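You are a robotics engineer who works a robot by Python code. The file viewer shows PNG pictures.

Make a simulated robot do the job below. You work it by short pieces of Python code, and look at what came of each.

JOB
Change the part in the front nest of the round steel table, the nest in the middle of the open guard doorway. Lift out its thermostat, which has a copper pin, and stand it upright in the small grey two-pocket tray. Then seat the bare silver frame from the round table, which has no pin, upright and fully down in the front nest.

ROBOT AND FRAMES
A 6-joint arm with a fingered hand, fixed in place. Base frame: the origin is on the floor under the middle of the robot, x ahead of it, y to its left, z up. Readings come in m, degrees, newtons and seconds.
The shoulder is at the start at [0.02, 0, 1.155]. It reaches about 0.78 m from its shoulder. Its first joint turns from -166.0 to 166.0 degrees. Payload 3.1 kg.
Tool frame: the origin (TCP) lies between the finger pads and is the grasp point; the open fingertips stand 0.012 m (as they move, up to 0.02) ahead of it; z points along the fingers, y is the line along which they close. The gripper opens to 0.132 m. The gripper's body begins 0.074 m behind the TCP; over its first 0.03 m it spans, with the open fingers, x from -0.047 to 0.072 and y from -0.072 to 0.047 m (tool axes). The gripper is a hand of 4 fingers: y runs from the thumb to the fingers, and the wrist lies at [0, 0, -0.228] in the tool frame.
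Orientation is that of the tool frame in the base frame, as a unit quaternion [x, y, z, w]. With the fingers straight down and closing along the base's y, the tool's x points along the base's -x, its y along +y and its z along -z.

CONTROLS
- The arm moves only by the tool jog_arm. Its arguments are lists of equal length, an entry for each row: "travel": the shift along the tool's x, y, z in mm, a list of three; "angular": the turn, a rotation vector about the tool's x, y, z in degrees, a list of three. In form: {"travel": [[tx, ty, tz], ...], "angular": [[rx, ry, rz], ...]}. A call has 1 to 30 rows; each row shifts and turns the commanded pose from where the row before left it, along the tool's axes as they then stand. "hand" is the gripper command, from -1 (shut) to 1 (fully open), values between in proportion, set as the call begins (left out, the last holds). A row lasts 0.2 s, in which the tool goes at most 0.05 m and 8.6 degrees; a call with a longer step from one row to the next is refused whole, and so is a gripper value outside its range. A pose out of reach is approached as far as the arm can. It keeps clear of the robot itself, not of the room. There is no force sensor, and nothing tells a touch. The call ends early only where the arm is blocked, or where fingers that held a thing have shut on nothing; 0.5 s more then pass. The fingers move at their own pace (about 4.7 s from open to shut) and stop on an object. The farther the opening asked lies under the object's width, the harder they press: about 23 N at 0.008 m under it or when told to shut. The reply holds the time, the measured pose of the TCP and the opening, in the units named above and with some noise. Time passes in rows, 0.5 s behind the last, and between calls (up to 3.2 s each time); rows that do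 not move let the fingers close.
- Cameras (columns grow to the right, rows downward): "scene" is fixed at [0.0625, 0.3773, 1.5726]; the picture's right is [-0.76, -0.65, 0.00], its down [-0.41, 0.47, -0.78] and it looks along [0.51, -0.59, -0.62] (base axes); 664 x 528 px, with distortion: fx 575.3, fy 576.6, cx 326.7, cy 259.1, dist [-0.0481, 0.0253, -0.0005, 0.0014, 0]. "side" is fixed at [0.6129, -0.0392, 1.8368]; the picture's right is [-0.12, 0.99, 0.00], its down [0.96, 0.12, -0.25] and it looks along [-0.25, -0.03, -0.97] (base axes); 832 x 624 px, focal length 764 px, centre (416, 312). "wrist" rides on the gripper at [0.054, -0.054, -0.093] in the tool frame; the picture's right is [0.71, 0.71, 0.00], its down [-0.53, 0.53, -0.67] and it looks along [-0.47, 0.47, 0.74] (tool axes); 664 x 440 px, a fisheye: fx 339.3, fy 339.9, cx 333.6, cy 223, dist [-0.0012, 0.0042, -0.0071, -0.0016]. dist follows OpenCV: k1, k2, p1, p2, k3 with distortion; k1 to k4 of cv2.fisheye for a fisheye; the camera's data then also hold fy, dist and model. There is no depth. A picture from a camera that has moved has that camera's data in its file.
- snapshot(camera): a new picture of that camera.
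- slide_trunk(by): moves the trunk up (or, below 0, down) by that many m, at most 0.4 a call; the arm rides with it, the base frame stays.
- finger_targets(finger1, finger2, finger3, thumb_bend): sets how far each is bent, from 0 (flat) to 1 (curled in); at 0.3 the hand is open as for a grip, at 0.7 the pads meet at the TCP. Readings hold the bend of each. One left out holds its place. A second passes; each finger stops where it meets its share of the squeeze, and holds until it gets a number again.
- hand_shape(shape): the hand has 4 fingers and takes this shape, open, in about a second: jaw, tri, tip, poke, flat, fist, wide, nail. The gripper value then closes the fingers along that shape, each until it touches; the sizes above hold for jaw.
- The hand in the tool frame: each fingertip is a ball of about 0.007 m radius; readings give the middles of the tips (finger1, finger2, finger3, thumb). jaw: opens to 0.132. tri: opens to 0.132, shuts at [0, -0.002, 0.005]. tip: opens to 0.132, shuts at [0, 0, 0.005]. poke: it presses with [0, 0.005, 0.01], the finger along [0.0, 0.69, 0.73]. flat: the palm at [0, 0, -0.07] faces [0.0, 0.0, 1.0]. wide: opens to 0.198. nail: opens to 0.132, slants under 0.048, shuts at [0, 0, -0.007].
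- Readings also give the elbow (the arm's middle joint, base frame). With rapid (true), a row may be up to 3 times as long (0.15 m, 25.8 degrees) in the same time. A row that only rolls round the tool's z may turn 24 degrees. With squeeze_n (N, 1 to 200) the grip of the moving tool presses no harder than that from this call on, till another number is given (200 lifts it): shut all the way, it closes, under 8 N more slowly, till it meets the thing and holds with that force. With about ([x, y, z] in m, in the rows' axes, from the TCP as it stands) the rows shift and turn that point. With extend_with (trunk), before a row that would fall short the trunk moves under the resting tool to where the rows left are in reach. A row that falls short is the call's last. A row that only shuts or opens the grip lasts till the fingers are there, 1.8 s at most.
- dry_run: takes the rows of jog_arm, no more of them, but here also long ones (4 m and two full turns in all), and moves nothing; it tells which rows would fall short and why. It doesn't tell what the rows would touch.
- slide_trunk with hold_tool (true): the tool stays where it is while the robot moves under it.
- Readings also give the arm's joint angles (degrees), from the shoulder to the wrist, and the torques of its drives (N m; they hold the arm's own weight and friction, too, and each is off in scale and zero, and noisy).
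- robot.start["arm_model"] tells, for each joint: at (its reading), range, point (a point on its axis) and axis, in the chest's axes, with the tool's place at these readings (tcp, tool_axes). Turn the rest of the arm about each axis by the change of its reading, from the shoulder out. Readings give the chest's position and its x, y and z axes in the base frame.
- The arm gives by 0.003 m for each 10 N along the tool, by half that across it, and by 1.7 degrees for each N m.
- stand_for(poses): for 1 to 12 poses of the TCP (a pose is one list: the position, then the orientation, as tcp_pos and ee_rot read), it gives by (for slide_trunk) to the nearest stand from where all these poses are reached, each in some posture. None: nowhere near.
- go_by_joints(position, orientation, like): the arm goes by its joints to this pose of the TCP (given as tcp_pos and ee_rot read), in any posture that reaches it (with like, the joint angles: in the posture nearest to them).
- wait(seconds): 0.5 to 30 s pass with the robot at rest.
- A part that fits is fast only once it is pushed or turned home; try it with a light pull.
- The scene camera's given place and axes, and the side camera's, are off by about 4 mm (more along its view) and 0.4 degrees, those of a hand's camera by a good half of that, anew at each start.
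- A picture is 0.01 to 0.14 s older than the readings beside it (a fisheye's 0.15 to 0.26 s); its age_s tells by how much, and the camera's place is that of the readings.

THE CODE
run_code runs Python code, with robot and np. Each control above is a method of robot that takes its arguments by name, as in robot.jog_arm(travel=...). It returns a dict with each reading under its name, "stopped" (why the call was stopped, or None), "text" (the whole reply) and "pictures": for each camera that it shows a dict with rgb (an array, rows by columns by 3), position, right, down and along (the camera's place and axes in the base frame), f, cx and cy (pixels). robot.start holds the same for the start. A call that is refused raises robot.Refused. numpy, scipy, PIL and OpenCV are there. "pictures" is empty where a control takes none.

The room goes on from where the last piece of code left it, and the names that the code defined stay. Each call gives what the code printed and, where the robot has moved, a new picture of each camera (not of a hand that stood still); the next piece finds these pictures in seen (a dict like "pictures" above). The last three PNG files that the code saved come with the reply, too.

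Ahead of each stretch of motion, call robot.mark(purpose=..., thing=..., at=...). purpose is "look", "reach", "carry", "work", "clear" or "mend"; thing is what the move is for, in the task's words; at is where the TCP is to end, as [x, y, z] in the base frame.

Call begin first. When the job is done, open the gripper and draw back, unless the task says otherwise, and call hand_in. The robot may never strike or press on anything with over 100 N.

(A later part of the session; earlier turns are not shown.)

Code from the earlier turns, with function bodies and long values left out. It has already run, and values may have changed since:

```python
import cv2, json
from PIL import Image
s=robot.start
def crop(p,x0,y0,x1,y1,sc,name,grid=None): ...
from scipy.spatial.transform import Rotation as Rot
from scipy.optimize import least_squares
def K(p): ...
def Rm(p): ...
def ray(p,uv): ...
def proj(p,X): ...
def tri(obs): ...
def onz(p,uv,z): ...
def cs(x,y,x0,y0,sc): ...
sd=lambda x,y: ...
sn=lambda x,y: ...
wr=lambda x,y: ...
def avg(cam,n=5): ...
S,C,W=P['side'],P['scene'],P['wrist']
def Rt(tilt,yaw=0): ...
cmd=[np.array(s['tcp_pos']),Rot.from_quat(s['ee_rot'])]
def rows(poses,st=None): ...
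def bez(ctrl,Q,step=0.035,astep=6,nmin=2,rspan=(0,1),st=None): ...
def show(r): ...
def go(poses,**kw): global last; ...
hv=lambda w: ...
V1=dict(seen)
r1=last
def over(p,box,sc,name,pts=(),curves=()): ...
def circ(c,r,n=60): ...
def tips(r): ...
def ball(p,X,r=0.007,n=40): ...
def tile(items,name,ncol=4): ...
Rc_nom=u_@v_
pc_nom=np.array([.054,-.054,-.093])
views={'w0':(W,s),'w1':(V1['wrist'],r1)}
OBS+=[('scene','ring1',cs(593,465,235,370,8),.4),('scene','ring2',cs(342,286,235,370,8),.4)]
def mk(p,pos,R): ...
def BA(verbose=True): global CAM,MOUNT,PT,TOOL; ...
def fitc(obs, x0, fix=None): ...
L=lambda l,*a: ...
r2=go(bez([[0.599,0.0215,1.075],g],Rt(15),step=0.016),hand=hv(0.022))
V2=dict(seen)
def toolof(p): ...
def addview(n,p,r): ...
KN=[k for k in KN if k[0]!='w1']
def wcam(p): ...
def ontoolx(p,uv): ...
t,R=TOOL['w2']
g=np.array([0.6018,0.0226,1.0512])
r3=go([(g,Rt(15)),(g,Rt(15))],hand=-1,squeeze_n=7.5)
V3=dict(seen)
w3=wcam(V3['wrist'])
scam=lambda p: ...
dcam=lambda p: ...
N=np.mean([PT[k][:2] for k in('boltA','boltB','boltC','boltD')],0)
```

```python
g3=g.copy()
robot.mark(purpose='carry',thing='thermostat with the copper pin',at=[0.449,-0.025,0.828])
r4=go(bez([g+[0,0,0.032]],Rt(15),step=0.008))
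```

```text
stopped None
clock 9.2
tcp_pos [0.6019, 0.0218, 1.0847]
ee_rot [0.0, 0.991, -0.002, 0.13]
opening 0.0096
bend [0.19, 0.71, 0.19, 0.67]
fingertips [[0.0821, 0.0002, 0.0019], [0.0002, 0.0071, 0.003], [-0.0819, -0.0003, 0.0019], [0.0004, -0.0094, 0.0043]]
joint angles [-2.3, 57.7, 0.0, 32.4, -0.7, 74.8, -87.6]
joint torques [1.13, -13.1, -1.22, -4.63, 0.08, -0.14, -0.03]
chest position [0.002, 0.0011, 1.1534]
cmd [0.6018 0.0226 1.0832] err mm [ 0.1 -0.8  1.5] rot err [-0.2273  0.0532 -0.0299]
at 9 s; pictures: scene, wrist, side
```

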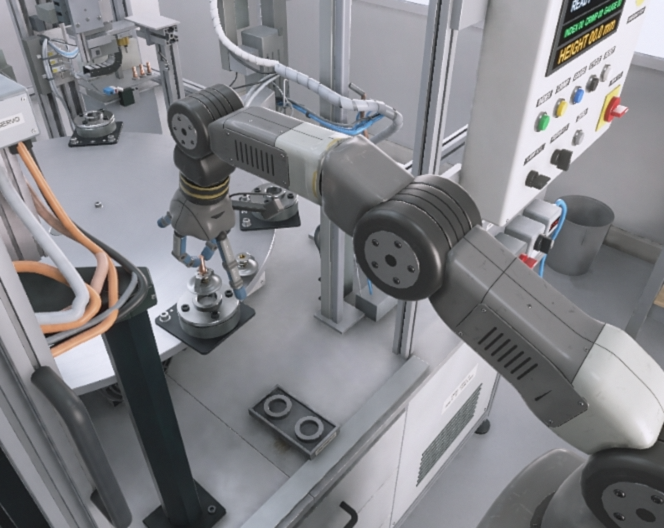

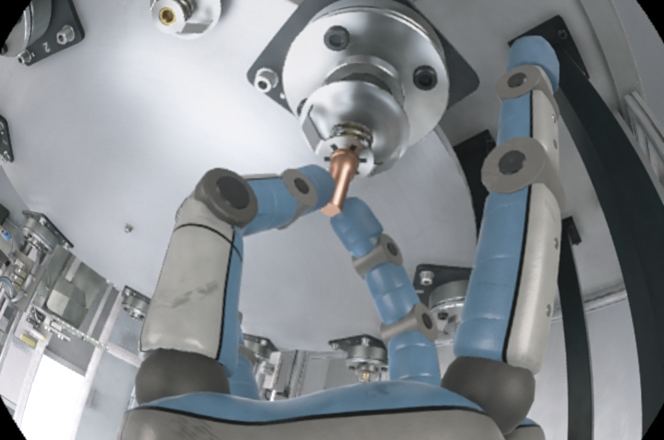

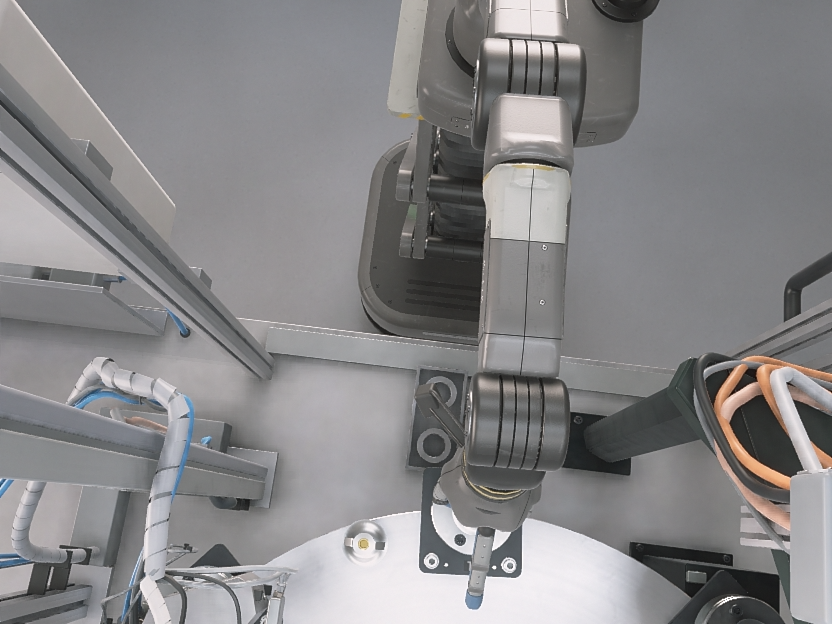

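```python
V4=dict(seen); c4=list(cmd); w4=wcam(V4['wrist']); print(toolof(V4['wrist'])[0])
over(w4,(230,0,470,260),4,'a.png',[PT[k] for k in PT],[circ([*N,1.011+.032],.0248)])
over(scam(V4['scene']),(160,235,260,335),9,'b.png',[PT['pintop']+[0,0,.032]])
```

```text
[0.6016 0.0223 1.0833]
at 9 s; pictures: a.png, b.png
```

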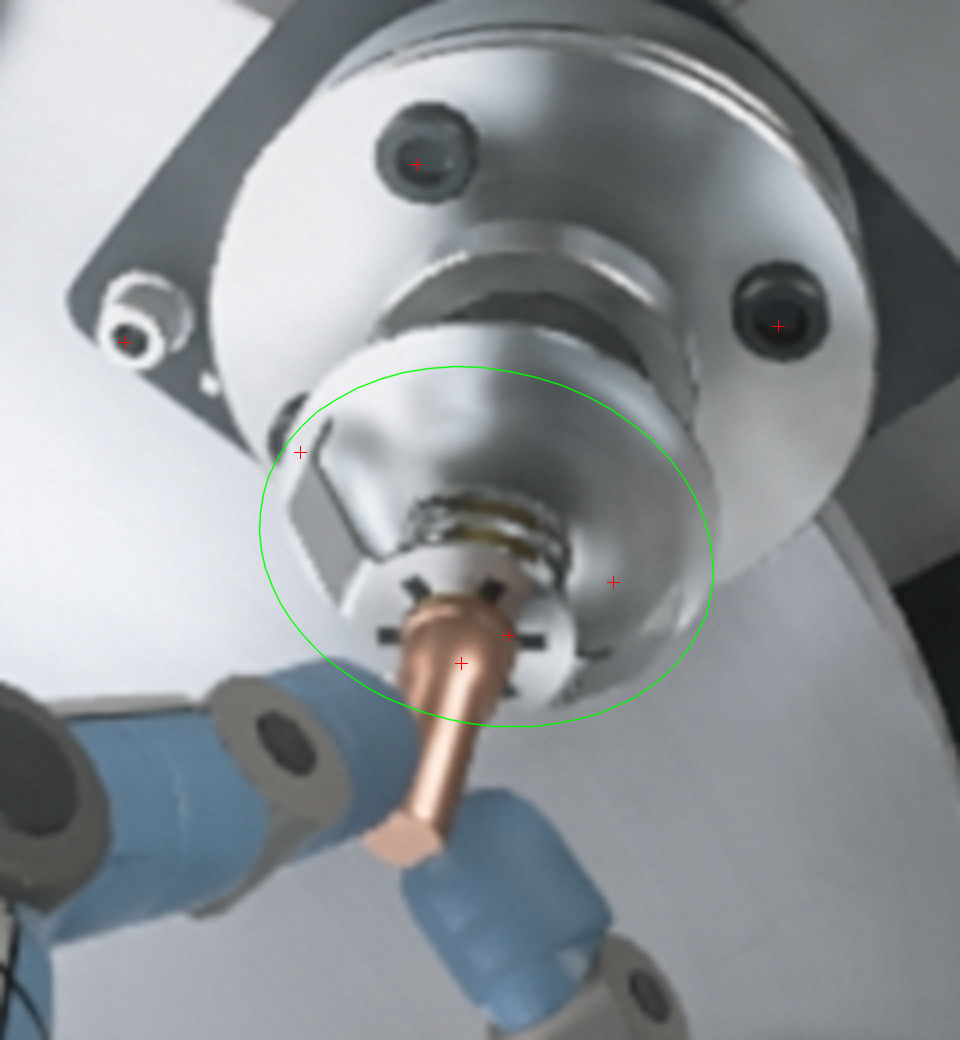

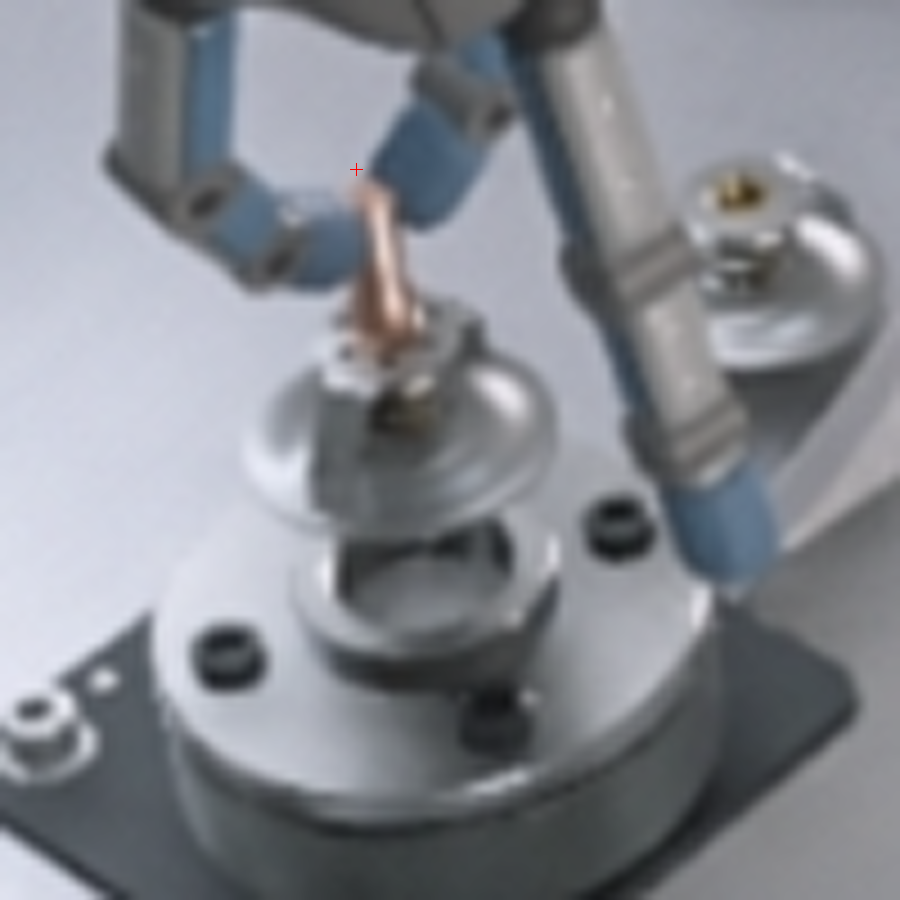

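```python
def pnp(p,c,obs,sig=.0007):
    # wrist camera pose from commanded pose c + landmark sightings
    R0=toolof(p)[1]; t0=(np.array(c[0])*2+toolof(p)[0])/3
    def cam(x):
        R=Rot.from_rotvec(x[3:]*.15,degrees=True)*R0; t=t0+x[:3]*sig; return mk(p,t+R.apply(MOUNT[0]),R.apply(MOUNT[1])),t,R
    o=least_squares(lambda x:np.concatenate([x]+[(proj(cam(x)[0],PT[k])[0]-uv)/.5 for k,uv in obs.items()]),np.zeros(6))
    print('pnp tool-cmd mm',(cam(o.x)[1]-c[0])*1000,'res',o.fun.round(1)); return cam(o.x)
w3,t3,R3=pnp(V3['wrist'],[g3],{k:cs(*v,230,40,4) for k,v in dict(boltA=(353,118),boltB=(777,306),sbolt2=(50,291)).items()})
w4,t4,R4=pnp(V4['wrist'],c4,{k:cs(*v,230,0,4) for k,v in dict(boltA=(423,161),boltB=(780,320),sbolt2=(129,339)).items()})
s4=scam(V4['scene'])
X,e=tri([(w3,cs(383,736,230,40,4)),(scam(V3['scene']),cs(343,238,165,245,9))]); print('pin top 3',X,e,R3.inv().apply(X-t3))
X,e=tri([(w4,cs(403,838,230,0,4)),(s4,cs(368,192,160,235,9))]); print('pin top 4',X,e,R4.inv().apply(X-t4))
def fitpart(circles,points,x0):
    # x: dish centre (3), tilt about x,y (deg); circles: (cam,h,r,uvs); points: (cam,h,uv)
    def ax(x): return Rot.from_rotvec([x[3],x[4],0],degrees=True).apply([0,0,1.])
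    def res(x):
        n=ax(x); r=[]
        for p,h,rad,uvs in circles:
            c=x[:3]+h*n
            for uv in uvs:
                o,d=ray(p,uv); l=(c-o)@n/(d@n); r.append((np.linalg.norm(o+l*d-c)-rad)/l*p['f'])
        for p,h,uv in points: r+=list(2*(proj(p,x[:3]+h*n)[0]-uv))
        return np.array(r)
    o=least_squares(res,np.r_[x0,0,0],x_scale=[.001]*3+[1,1]); print('dish',o.x[:3],'tilt',o.x[3:],'rms',np.sqrt(np.mean(o.fun**2))); return o.x[:3],ax(o.x)
dc,ax=fitpart([(w4,0,.0246,L([(470,322),(360,350),(290,440),(600,352),(690,440),(720,530),(690,630)],230,0,4)),(s4,0,.0246,L([(242,455),(300,520),(400,538),(500,503),(558,420),(520,360)],160,235,9)),(w4,.0205,.0118,L([(455,543),(340,610),(577,650),(540,578)],230,0,4))],[(w4,.048,cs(403,838,230,0,4)),(s4,.048,cs(368,192,160,235,9))],[.602,.022,1.04])
for h in(0,.036,.042,.048): print(h,R4.inv().apply(dc+h*ax-t4))
q=robot.snapshot(camera='wrist')['pictures']['wrist']; print(np.abs(q['rgb'].astype(int)-V4['wrist']['rgb']).mean())
a=[cv2.resize(v['rgb'][130:270,280:400],None,fx=4,fy=4,interpolation=cv2.INTER_CUBIC) for v in(V3['wrist'],V4['wrist'],q)]
Image.fromarray(np.hstack(a)).save('a.png'); print(r4['pictures'].keys())
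```

```text
pnp tool-cmd mm [-0.5787  0.1684  0.6517] res [-1.6  0.3  0.9 -0.3  0.2 -0.1 -0.5  0.3  1.3 -0.2 -0.6 -0.2]
pnp tool-cmd mm [ 0.2021 -0.4142  0.8721] res [ 0.4 -0.5  1.2 -0.2 -0.1 -0.2 -0.9 -0.6  0.8  0.8 -0.3 -0.1]
pin top 3 [0.6029 0.0212 1.0584] [np.float64(0.4), np.float64(0.4)] [-0.0034 -0.0016 -0.0058]
pin top 4 [0.6028 0.0205 1.0848] [np.float64(0.5), np.float64(0.5)] [-0.001  -0.0017 -0.0005]
dish [0.6024 0.0222 1.0373] tilt [ 2.6244 -0.5717] rms 0.9351630462044822
0 [0.0117 0.     0.0453]
0.036 [ 0.0028 -0.0016  0.0105]
0.042 [ 0.0013 -0.0019  0.0047]
0.048 [-0.0002 -0.0022 -0.0011]
5.656724625775831
dict_keys([])
at 9 s; pictures: a.png
```

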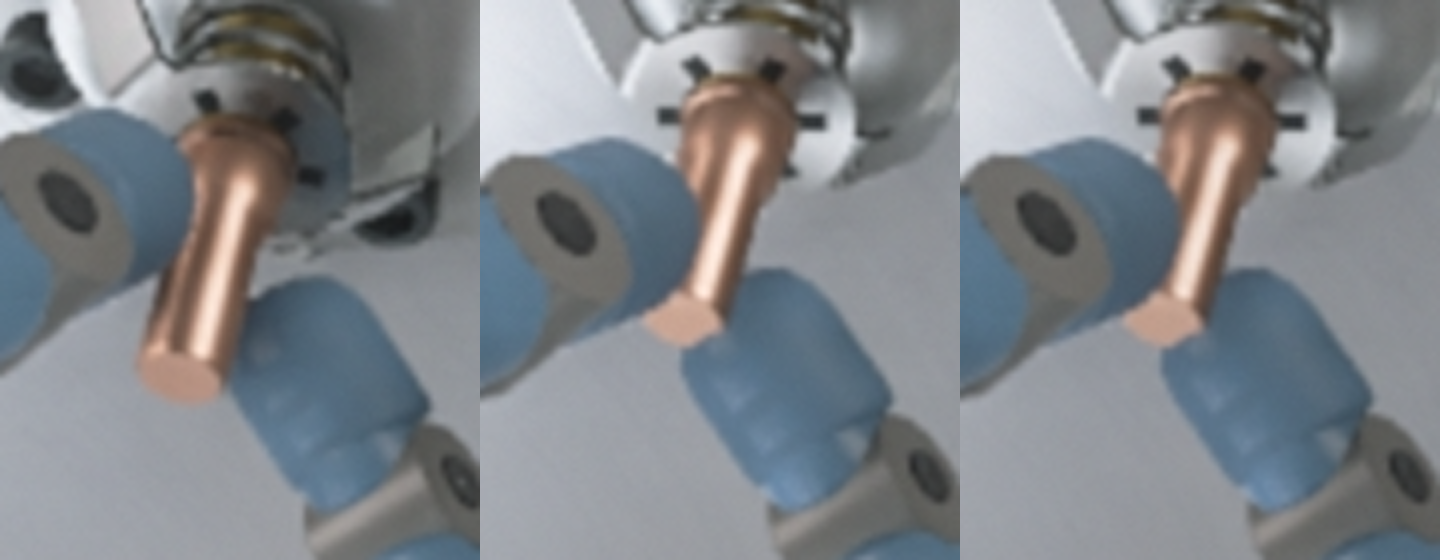

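```python
r5=robot.wait(seconds=1.0); show(r5)
q2=robot.snapshot(camera='wrist')['pictures']['wrist']
a=[cv2.resize(v['rgb'][130:270,280:400],None,fx=4,fy=4,interpolation=cv2.INTER_CUBIC) for v in(q,q2)]
Image.fromarray(np.hstack(a)).save('a.png')
def shift(p,q,box):
    x0,y0,x1,y1=box; f=lambda v,m:cv2.resize(v['rgb'][y0-m:y1+m,x0-m:x1+m],None,fx=5,fy=5,interpolation=cv2.INTER_CUBIC)
    m=cv2.matchTemplate(f(q,10),f(p,0),cv2.TM_CCOEFF_NORMED); _,v,_,l=cv2.minMaxLoc(m); return np.array(l)/5-10,v
print(shift(q,q2,(322,138,370,180)),shift(q,q2,(318,200,345,218)))
```

```text
stopped None
clock 10.3
tcp_pos [0.6019, 0.0218, 1.0845]
ee_rot [0.0, 0.991, -0.002, 0.13]
opening 0.0096
bend [0.19, 0.71, 0.19, 0.67]
fingertips [[0.0824, -0.0004, 0.0007], [0.0002, 0.0071, 0.003], [-0.082, -0.0003, 0.0004], [0.0004, -0.0094, 0.0043]]
joint angles [-2.3, 57.7, 0.0, 32.4, -0.7, 74.8, -87.6]
joint torques [1.14, -13.67, -0.99, -4.07, 0.05, -0.19, -0.05]
chest position [0.002, 0.0011, 1.1534]
cmd [0.6018 0.0226 1.0832] err mm [ 0.1 -0.8  1.3] rot err [-0.2273  0.0532 -0.0299]
(array([0., 0.]), 0.9985440373420715) (array([0., 0.]), 0.9991610646247864)
at 10 s; pictures: scene, wrist, side, a.png
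```

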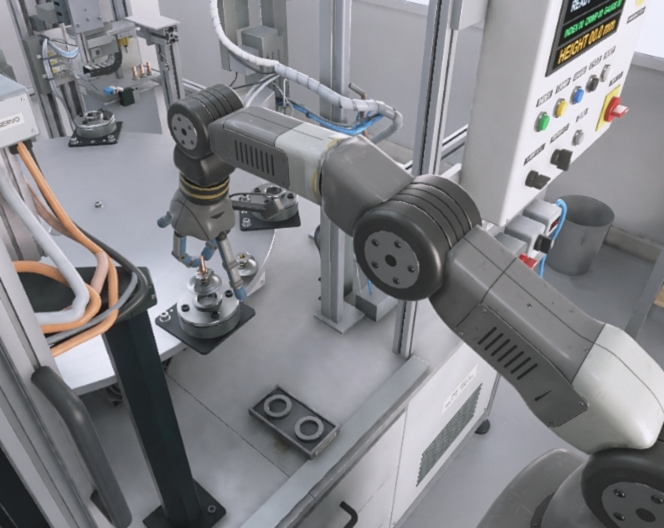

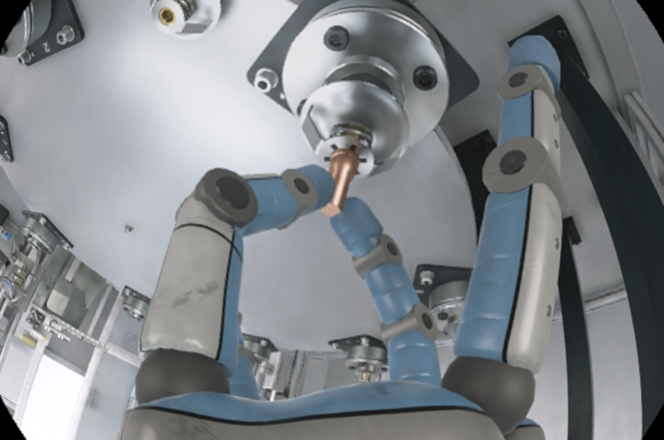

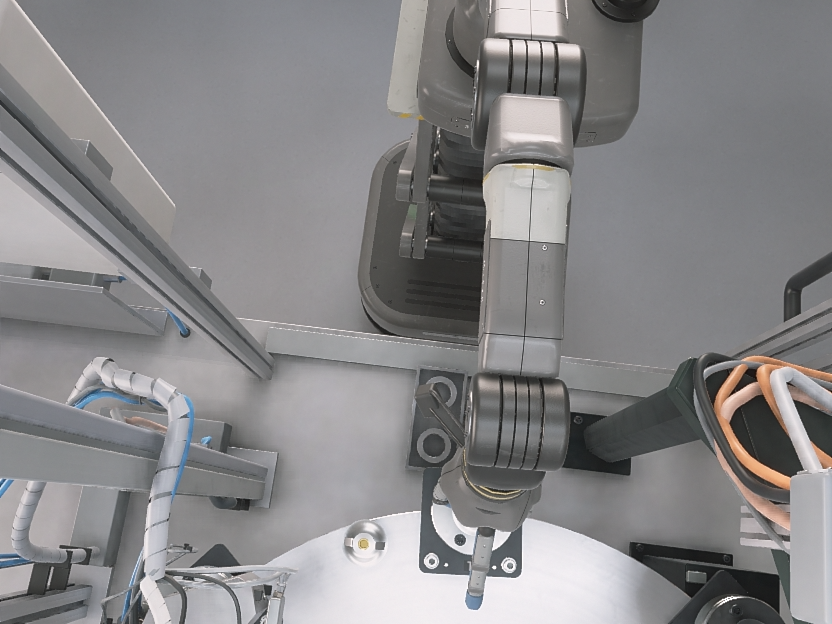

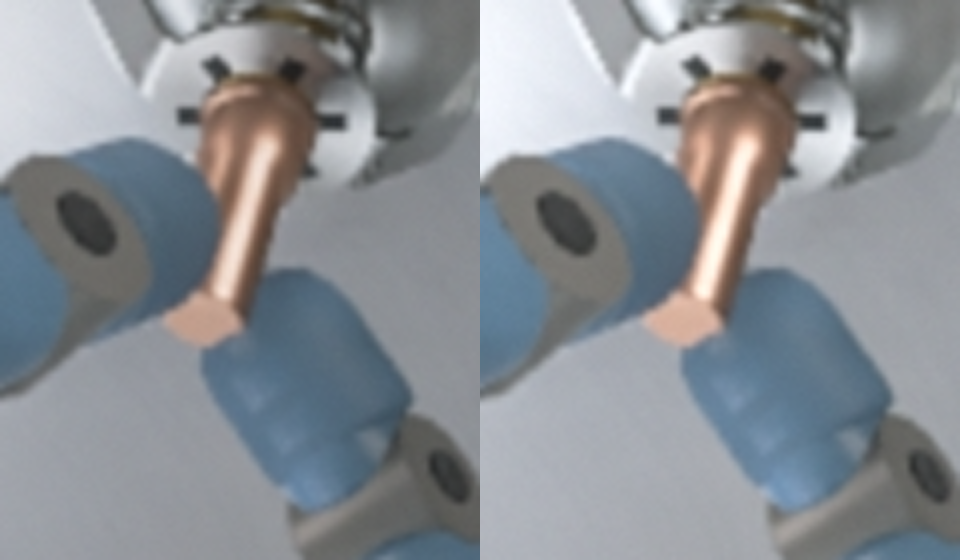

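```python
Q=Rot.from_euler('x',-2,degrees=True)*Rt(15)
path=bez([[0.47,-0.015,1.10],[0.425,-0.025,1.09],[0.44,-0.024,0.99],[0.449,-0.023,0.862]],Q,step=0.028)
print(len(path)); 
for p,R in path[6:16]: print(p,p+R.apply([-.089,0,0]))
d=robot.dry_run(**rows(path)); print(d['text'])
ok=all((p+R.apply([-.089,0,0]))[0]<0.548 or (p+R.apply([-.089,0,0]))[2]>1.04 for p,R in path); print(ok)
if ok and 'every row is in reach' in d['text']:
    robot.mark(purpose='carry',thing='thermostat with the copper pin',at=[0.449,-0.023,0.835])
    r6=go(path)
```

```text
20
[ 0.5042 -0.0047  1.0871] [ 0.5902 -0.0045  1.1101]
[ 0.4807 -0.0112  1.0805] [ 0.5667 -0.0109  1.1035]
[ 0.4603 -0.0169  1.0651] [ 0.5463 -0.0165  1.0881]
[ 0.4481 -0.0205  1.0415] [ 0.5341 -0.0201  1.0645]
[ 0.443  -0.0223  1.0151] [ 0.529  -0.0218  1.0382]
[ 0.4417 -0.0231  0.9888] [ 0.5276 -0.0226  1.0118]
[ 0.4421 -0.0234  0.9634] [ 0.5281 -0.0228  0.9864]
[ 0.4433 -0.0235  0.9397] [ 0.5293 -0.0228  0.9627]
[ 0.4448 -0.0234  0.9182] [ 0.5308 -0.0227  0.9412]
[ 0.4462 -0.0233  0.8994] [ 0.5322 -0.0226  0.9224]
every row is in reach
fingertips at the last pose, as now bent (base frame): [[0.37, -0.024, 0.84], [0.449, -0.016, 0.859], [0.528, -0.022, 0.883], [0.449, -0.033, 0.859]]
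True
stopped None
clock 14.6
tcp_pos [0.4468, -0.024, 0.8629]
ee_rot [-0.002, 0.991, -0.016, 0.132]
opening 0.0095
bend [0.19, 0.71, 0.19, 0.67]
fingertips [[0.0824, -0.0004, 0.0007], [0.0002, 0.0071, 0.003], [-0.082, -0.0003, 0.0004], [0.0004, -0.0094, 0.0043]]
joint angles [2.7, 47.3, 0.0, 108.1, -5.9, 9.3, -87.3]
joint torques [0.77, -10.93, -0.85, -2.44, -0.01, -0.27, -0.01]
chest position [0.0017, 0.001, 1.1534]
cmd [ 0.449 -0.023  0.862] err mm [-2.2 -1.   0.9] rot err [ 0.152  -0.1743 -0.0091]
at 15 s; pictures: scene, wrist, side
```

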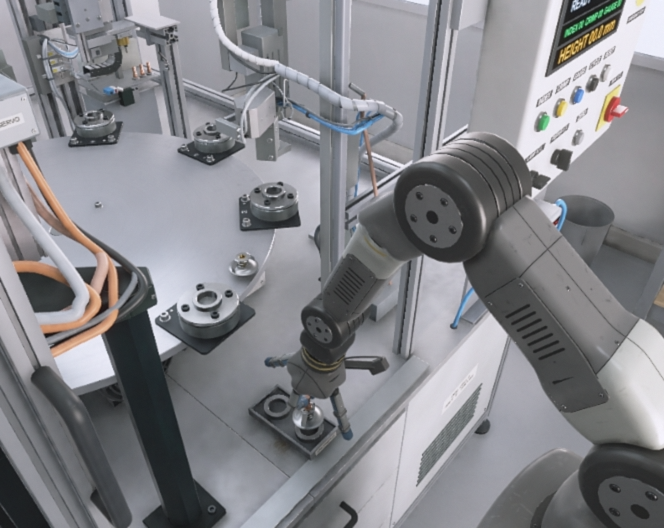

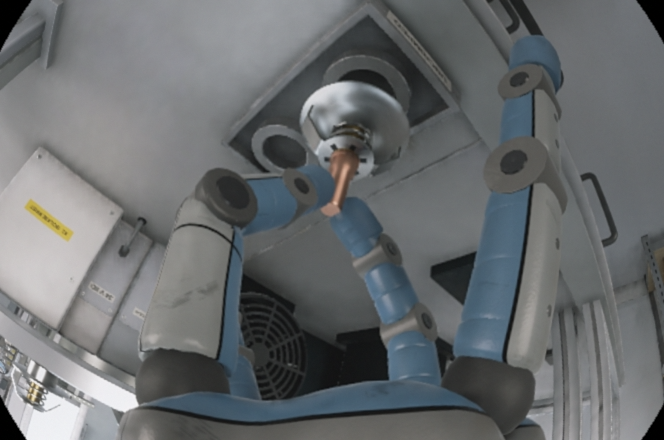

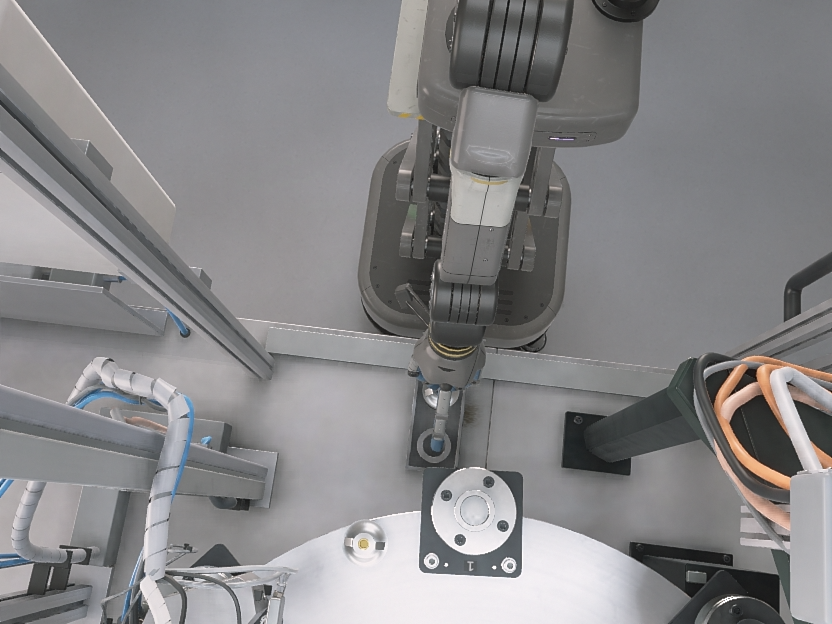

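```python
V6=dict(seen); c6=list(cmd); w6=wcam(V6['wrist']); t6,R6=toolof(V6['wrist']); print(t6)
print(shift(q2,V6['wrist'],(322,138,370,180)),shift(q2,V6['wrist'],(318,200,345,218)))
over(w6,(215,0,465,225),5,'a.png',[PT['ring1'],PT['ring2']])
over(scam(V6['scene']),(240,375,350,470),9,'b.png')
over(dcam(V6['side']),(395,360,485,475),9,'c.png')
```

```text
[ 0.4495 -0.0244  0.8624]
(array([-0.2,  0.2]), 0.9442175626754761) (array([-0.2, -0.4]), 0.9441478848457336)
at 15 s; pictures: a.png, b.png, c.png
```

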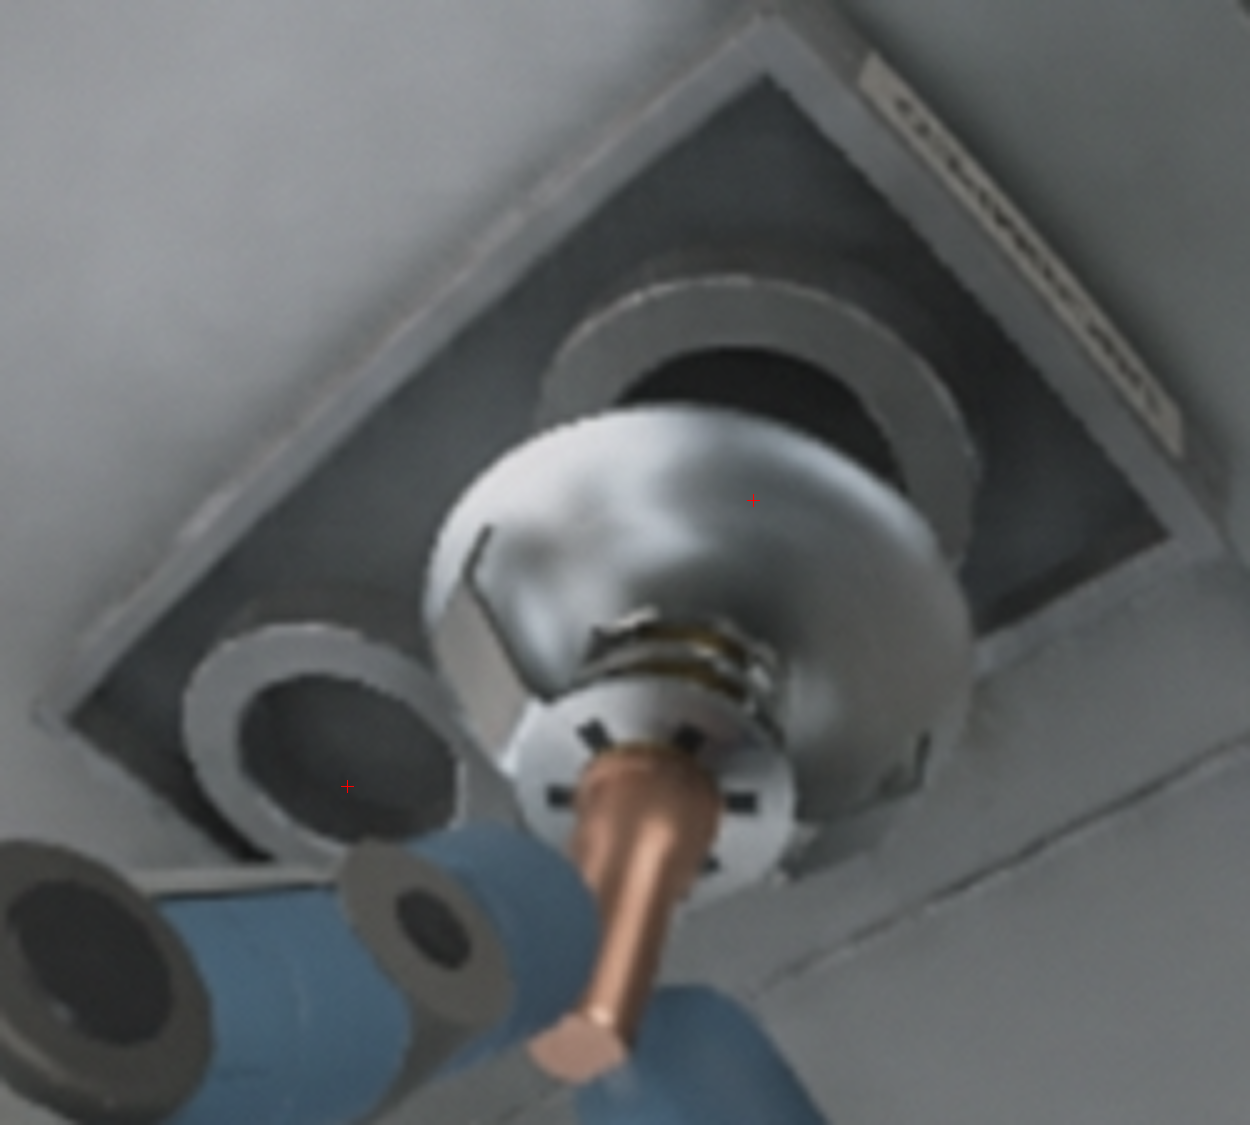

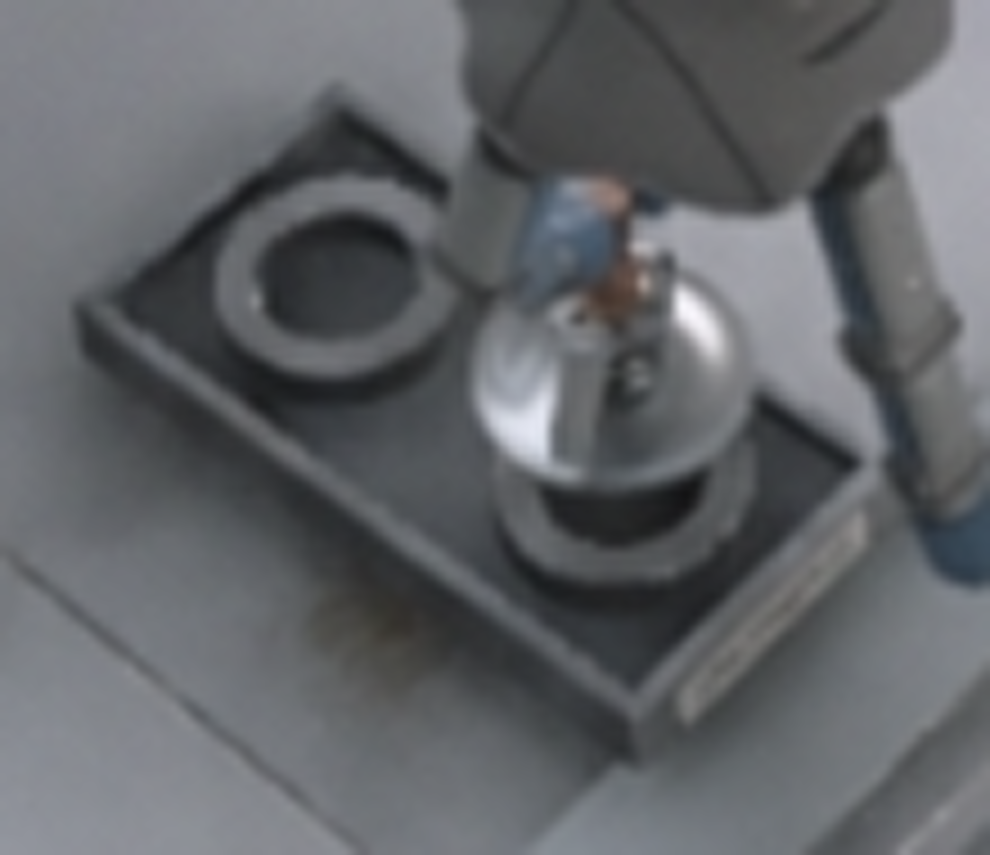

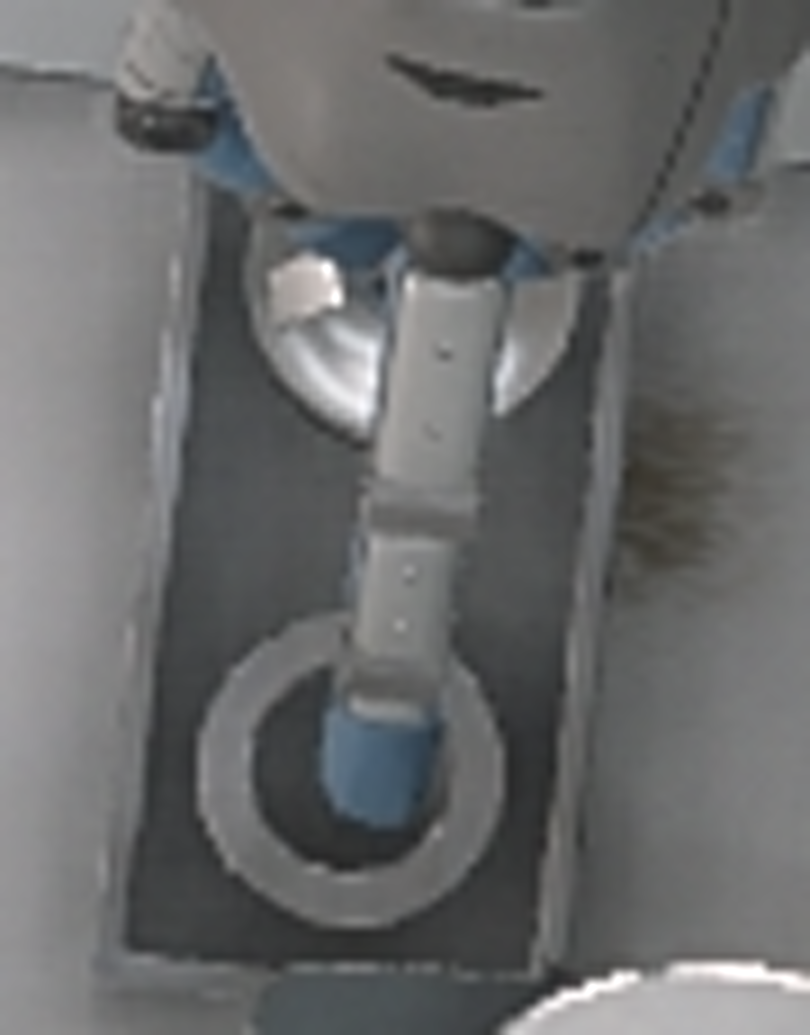

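```python
s6=scam(V6['scene']); d6=dcam(V6['side'])
r1o=L([(541,392),(570,340),(640,293),(730,276),(830,295),(920,372),(975,460),(970,540)],215,0,5)
r1i=L([(620,397),(670,357),(735,345),(810,365),(870,412),(903,480)],215,0,5)
r2o=L([(183,712),(215,648),(300,622),(390,645),(200,780),(250,840)],215,0,5)
r2i=L([(238,735),(262,690),(320,673),(400,697),(450,750),(457,800),(270,800),(335,843)],215,0,5)
for n,o,i,c in(('r1',r1o,r1i,PT['ring1']),('r2',r2o,r2i,PT['ring2'])):
    for z in(.780,.783,.786): print(n,z,fitc([(w6,o)],[*c,.023],{2:z}),fitc([(w6,i)],[*c,.015],{2:z}))
for z in(.780,.783,.786): print(z,onz(d6,cs(440,171,330,350,4),z),onz(s6,cs(593,465,235,370,8),z),onz(d6,cs(351,770,395,360,9),z),onz(s6,cs(342,286,235,370,8),z))
dw=L([(424,610),(450,515),(540,435),(670,401),(800,428),(910,505),(970,620),(965,710)],215,0,5)
ds=L([(472,385),(520,465),(610,492),(700,465),(752,370),(710,285)],240,375,9)
dd=L([(243,270),(270,370),(350,440),(510,410),(565,345),(581,285)],395,360,9)
dc,ax=fitpart([(w6,0,.0246,dw),(s6,0,.0246,ds),(d6,0,.0246,dd),(w6,.0205,.0118,L([(640,678),(516,775),(796,810),(750,722),(770,870)],215,0,5))],[(w6,.048,cs(578,1047,215,0,5))],[.45,-.025,.816])
print(fitc([(w6,dw)],[*dc,.0246],{3:.0246}),fitc([(w6,dw),(s6,ds),(d6,dd)],[*dc,.0246]),fitc([(d6,dd)],[*dc,.0246],{2:dc[2]}),fitc([(s6,ds)],[*dc,.0246],{2:dc[2]}))
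```

```text
r1 0.78 (array([ 0.4524, -0.024 ,  0.78  ,  0.0241]), 0.73) (array([ 0.4525, -0.024 ,  0.78  ,  0.0166]), 0.32)
r1 0.783 (array([ 0.4509, -0.025 ,  0.783 ,  0.0237]), 0.73) (array([ 0.451 , -0.025 ,  0.783 ,  0.0163]), 0.32)
r1 0.786 (array([ 0.4494, -0.026 ,  0.786 ,  0.0232]), 0.73) (array([ 0.4495, -0.026 ,  0.786 ,  0.0159]), 0.32)
r2 0.78 (array([ 0.5212, -0.0272,  0.78  ,  0.0217]), 0.34) (array([ 0.5206, -0.026 ,  0.78  ,  0.0148]), 0.33)
r2 0.783 (array([ 0.5184, -0.0282,  0.783 ,  0.0213]), 0.34) (array([ 0.5178, -0.027 ,  0.783 ,  0.0145]), 0.33)
r2 0.786 (array([ 0.5156, -0.0291,  0.786 ,  0.0209]), 0.34) (array([ 0.515 , -0.0279,  0.786 ,  0.0142]), 0.33)
0.78 [ 0.4494 -0.0243  0.78  ] [ 0.4529 -0.0268  0.78  ] [ 0.5224 -0.0242  0.78  ] [ 0.5228 -0.0251  0.78  ]
0.783 [ 0.4498 -0.0243  0.783 ] [ 0.4514 -0.0253  0.783 ] [ 0.5226 -0.0242  0.783 ] [ 0.521  -0.0235  0.783 ]
0.786 [ 0.4503 -0.0244  0.786 ] [ 0.45   -0.0238  0.786 ] [ 0.5229 -0.0243  0.786 ] [ 0.5193 -0.022   0.786 ]
dish [ 0.4508 -0.0255  0.8134] tilt [-0.2791  0.5534] rms 0.8633454866451241
(array([ 0.4496, -0.0263,  0.8157,  0.0246]), 0.34) (array([ 0.4516, -0.025 ,  0.8128,  0.0252]), 0.53) (array([ 0.4518, -0.0244,  0.8134,  0.0252]), 0.28) (array([ 0.4528, -0.0252,  0.8134,  0.025 ]), 0.11)
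at 15 s; pictures: none, as the robot has not moved
```

```python
tp=np.array([0.4486,-0.0227,0.8335])
robot.mark(purpose='carry',thing='thermostat with the copper pin',at=tp.tolist())
r7=go(bez([tp],Q,step=0.007))
V7={c:robot.snapshot(camera=c)['pictures'][c] for c in('wrist','scene','side')}
print(shift(V6['wrist'],V7['wrist'],(322,138,370,180)),shift(V6['wrist'],V7['wrist'],(318,200,345,218)),toolof(V7['wrist'])[0])
over(wcam(V7['wrist']),(215,0,465,225),4,'a.png')
over(scam(V7['scene']),(240,375,350,470),9,'b.png')
```

```text
stopped None
clock 16.8
tcp_pos [0.4474, -0.0232, 0.8351]
ee_rot [-0.002, 0.991, -0.016, 0.132]
opening 0.0095
bend [0.19, 0.71, 0.19, 0.67]
fingertips [[0.0824, -0.0004, 0.0007], [0.0002, 0.0071, 0.003], [-0.082, -0.0003, 0.0004], [0.0004, -0.0094, 0.0043]]
joint angles [2.6, 52.3, 0.0, 106.5, -9.7, 5.9, -83.3]
joint torques [0.71, -10.36, -1.06, -1.12, 0.01, 0.15, 0.02]
chest position [0.0015, 0.001, 1.1534]
cmd [ 0.4486 -0.0227  0.8335] err mm [-1.2 -0.5  1.6] rot err [ 0.152  -0.1743 -0.0091]
(array([ 0.2, -0.2]), 0.794650137424469) (array([-0.2,  0.2]), 0.968151867389679) [ 0.4481 -0.0238  0.8349]
at 17 s; pictures: scene, wrist, side, a.png, b.png
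```

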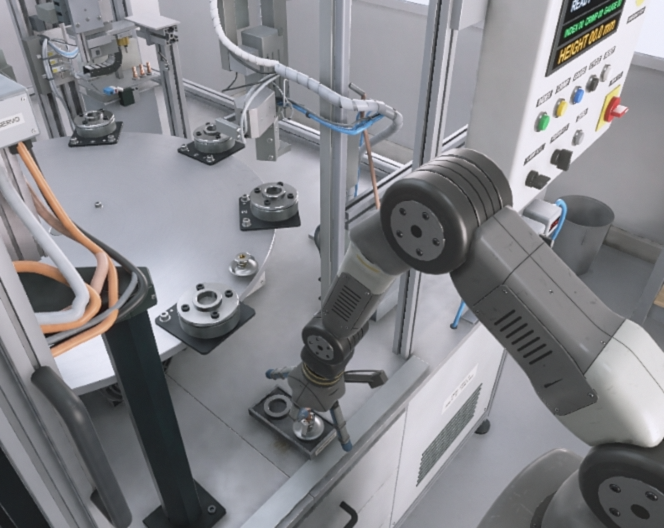

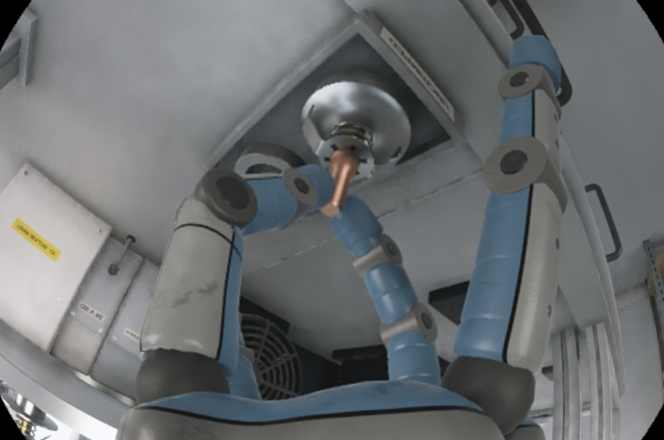

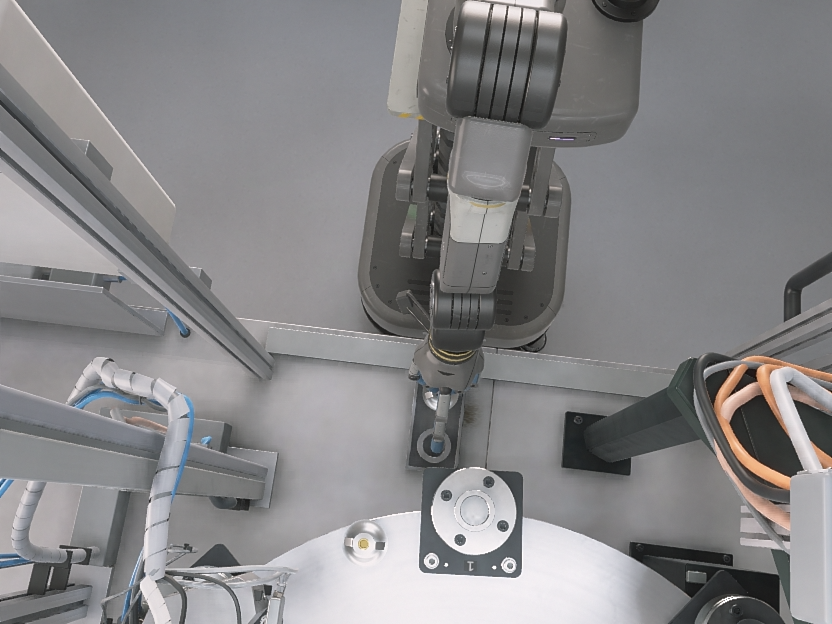

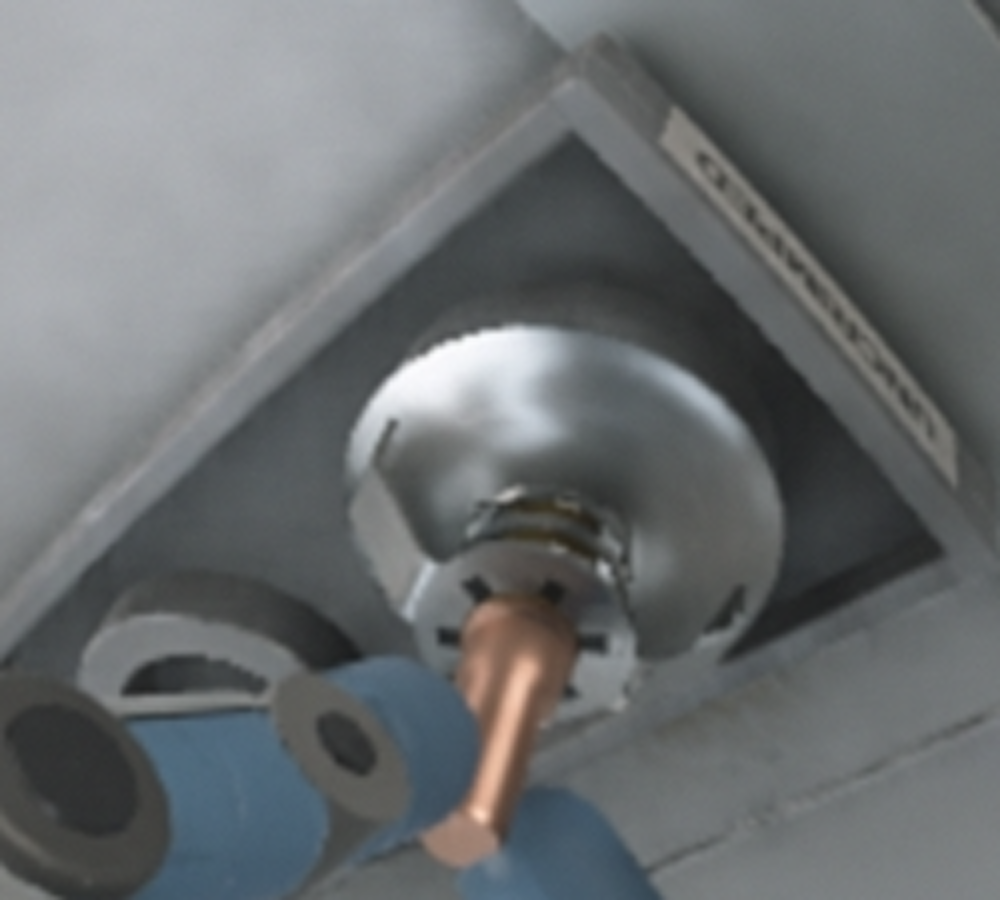

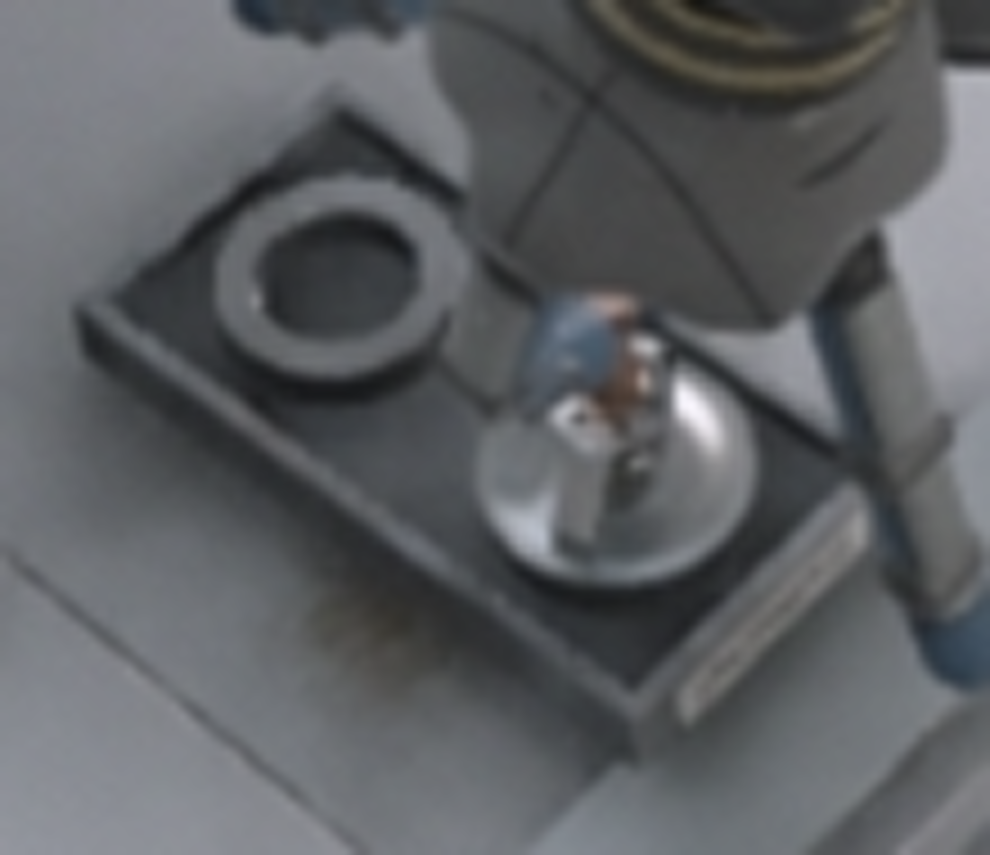

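```python
def onx(p,uv,x):
    o,d=ray(p,uv); return o+d*(x-o[0])/d[0]
F=PT['frametop'].copy()
for n,a,b,dx in(('base',(775,388),(708,243),-1),('bend',(715,443),(655,290),-1),('top',(500,440),(465,265),-1),('bend2',(668,527),(600,362),1),('top2',(457,540),(420,355),1)):
    print(n,(onx(CAM['w2'],cs(*a,100,0,9),F[0]+dx*.0042)-F)*1000,(onx(CAM['w1'],cs(*b,145,0,10),F[0]+dx*.0042)-F)*1000)
crop(V7['side'],130,520,400,624,5,'a.png')
crop(V7['scene'],195,40,325,175,7,'b.png')
crop(V7['side'],335,513,395,573,15,'c.png')
```

```text
base [ -4.2     21.746  -19.5086] [ -4.2     22.0596 -18.653 ]
bend [ -4.2     21.9722 -12.0496] [ -4.2     22.3474 -10.5559]
top [-4.2    12.8364 -1.1277] [-4.2    12.6668 -0.18  ]
bend2 [  4.2     21.8469 -13.0568] [  4.2     21.7379 -12.1388]
top2 [ 4.2    13.1862 -1.2626] [ 4.2    13.1141 -0.9931]
at 17 s; pictures: a.png, b.png, c.png
```

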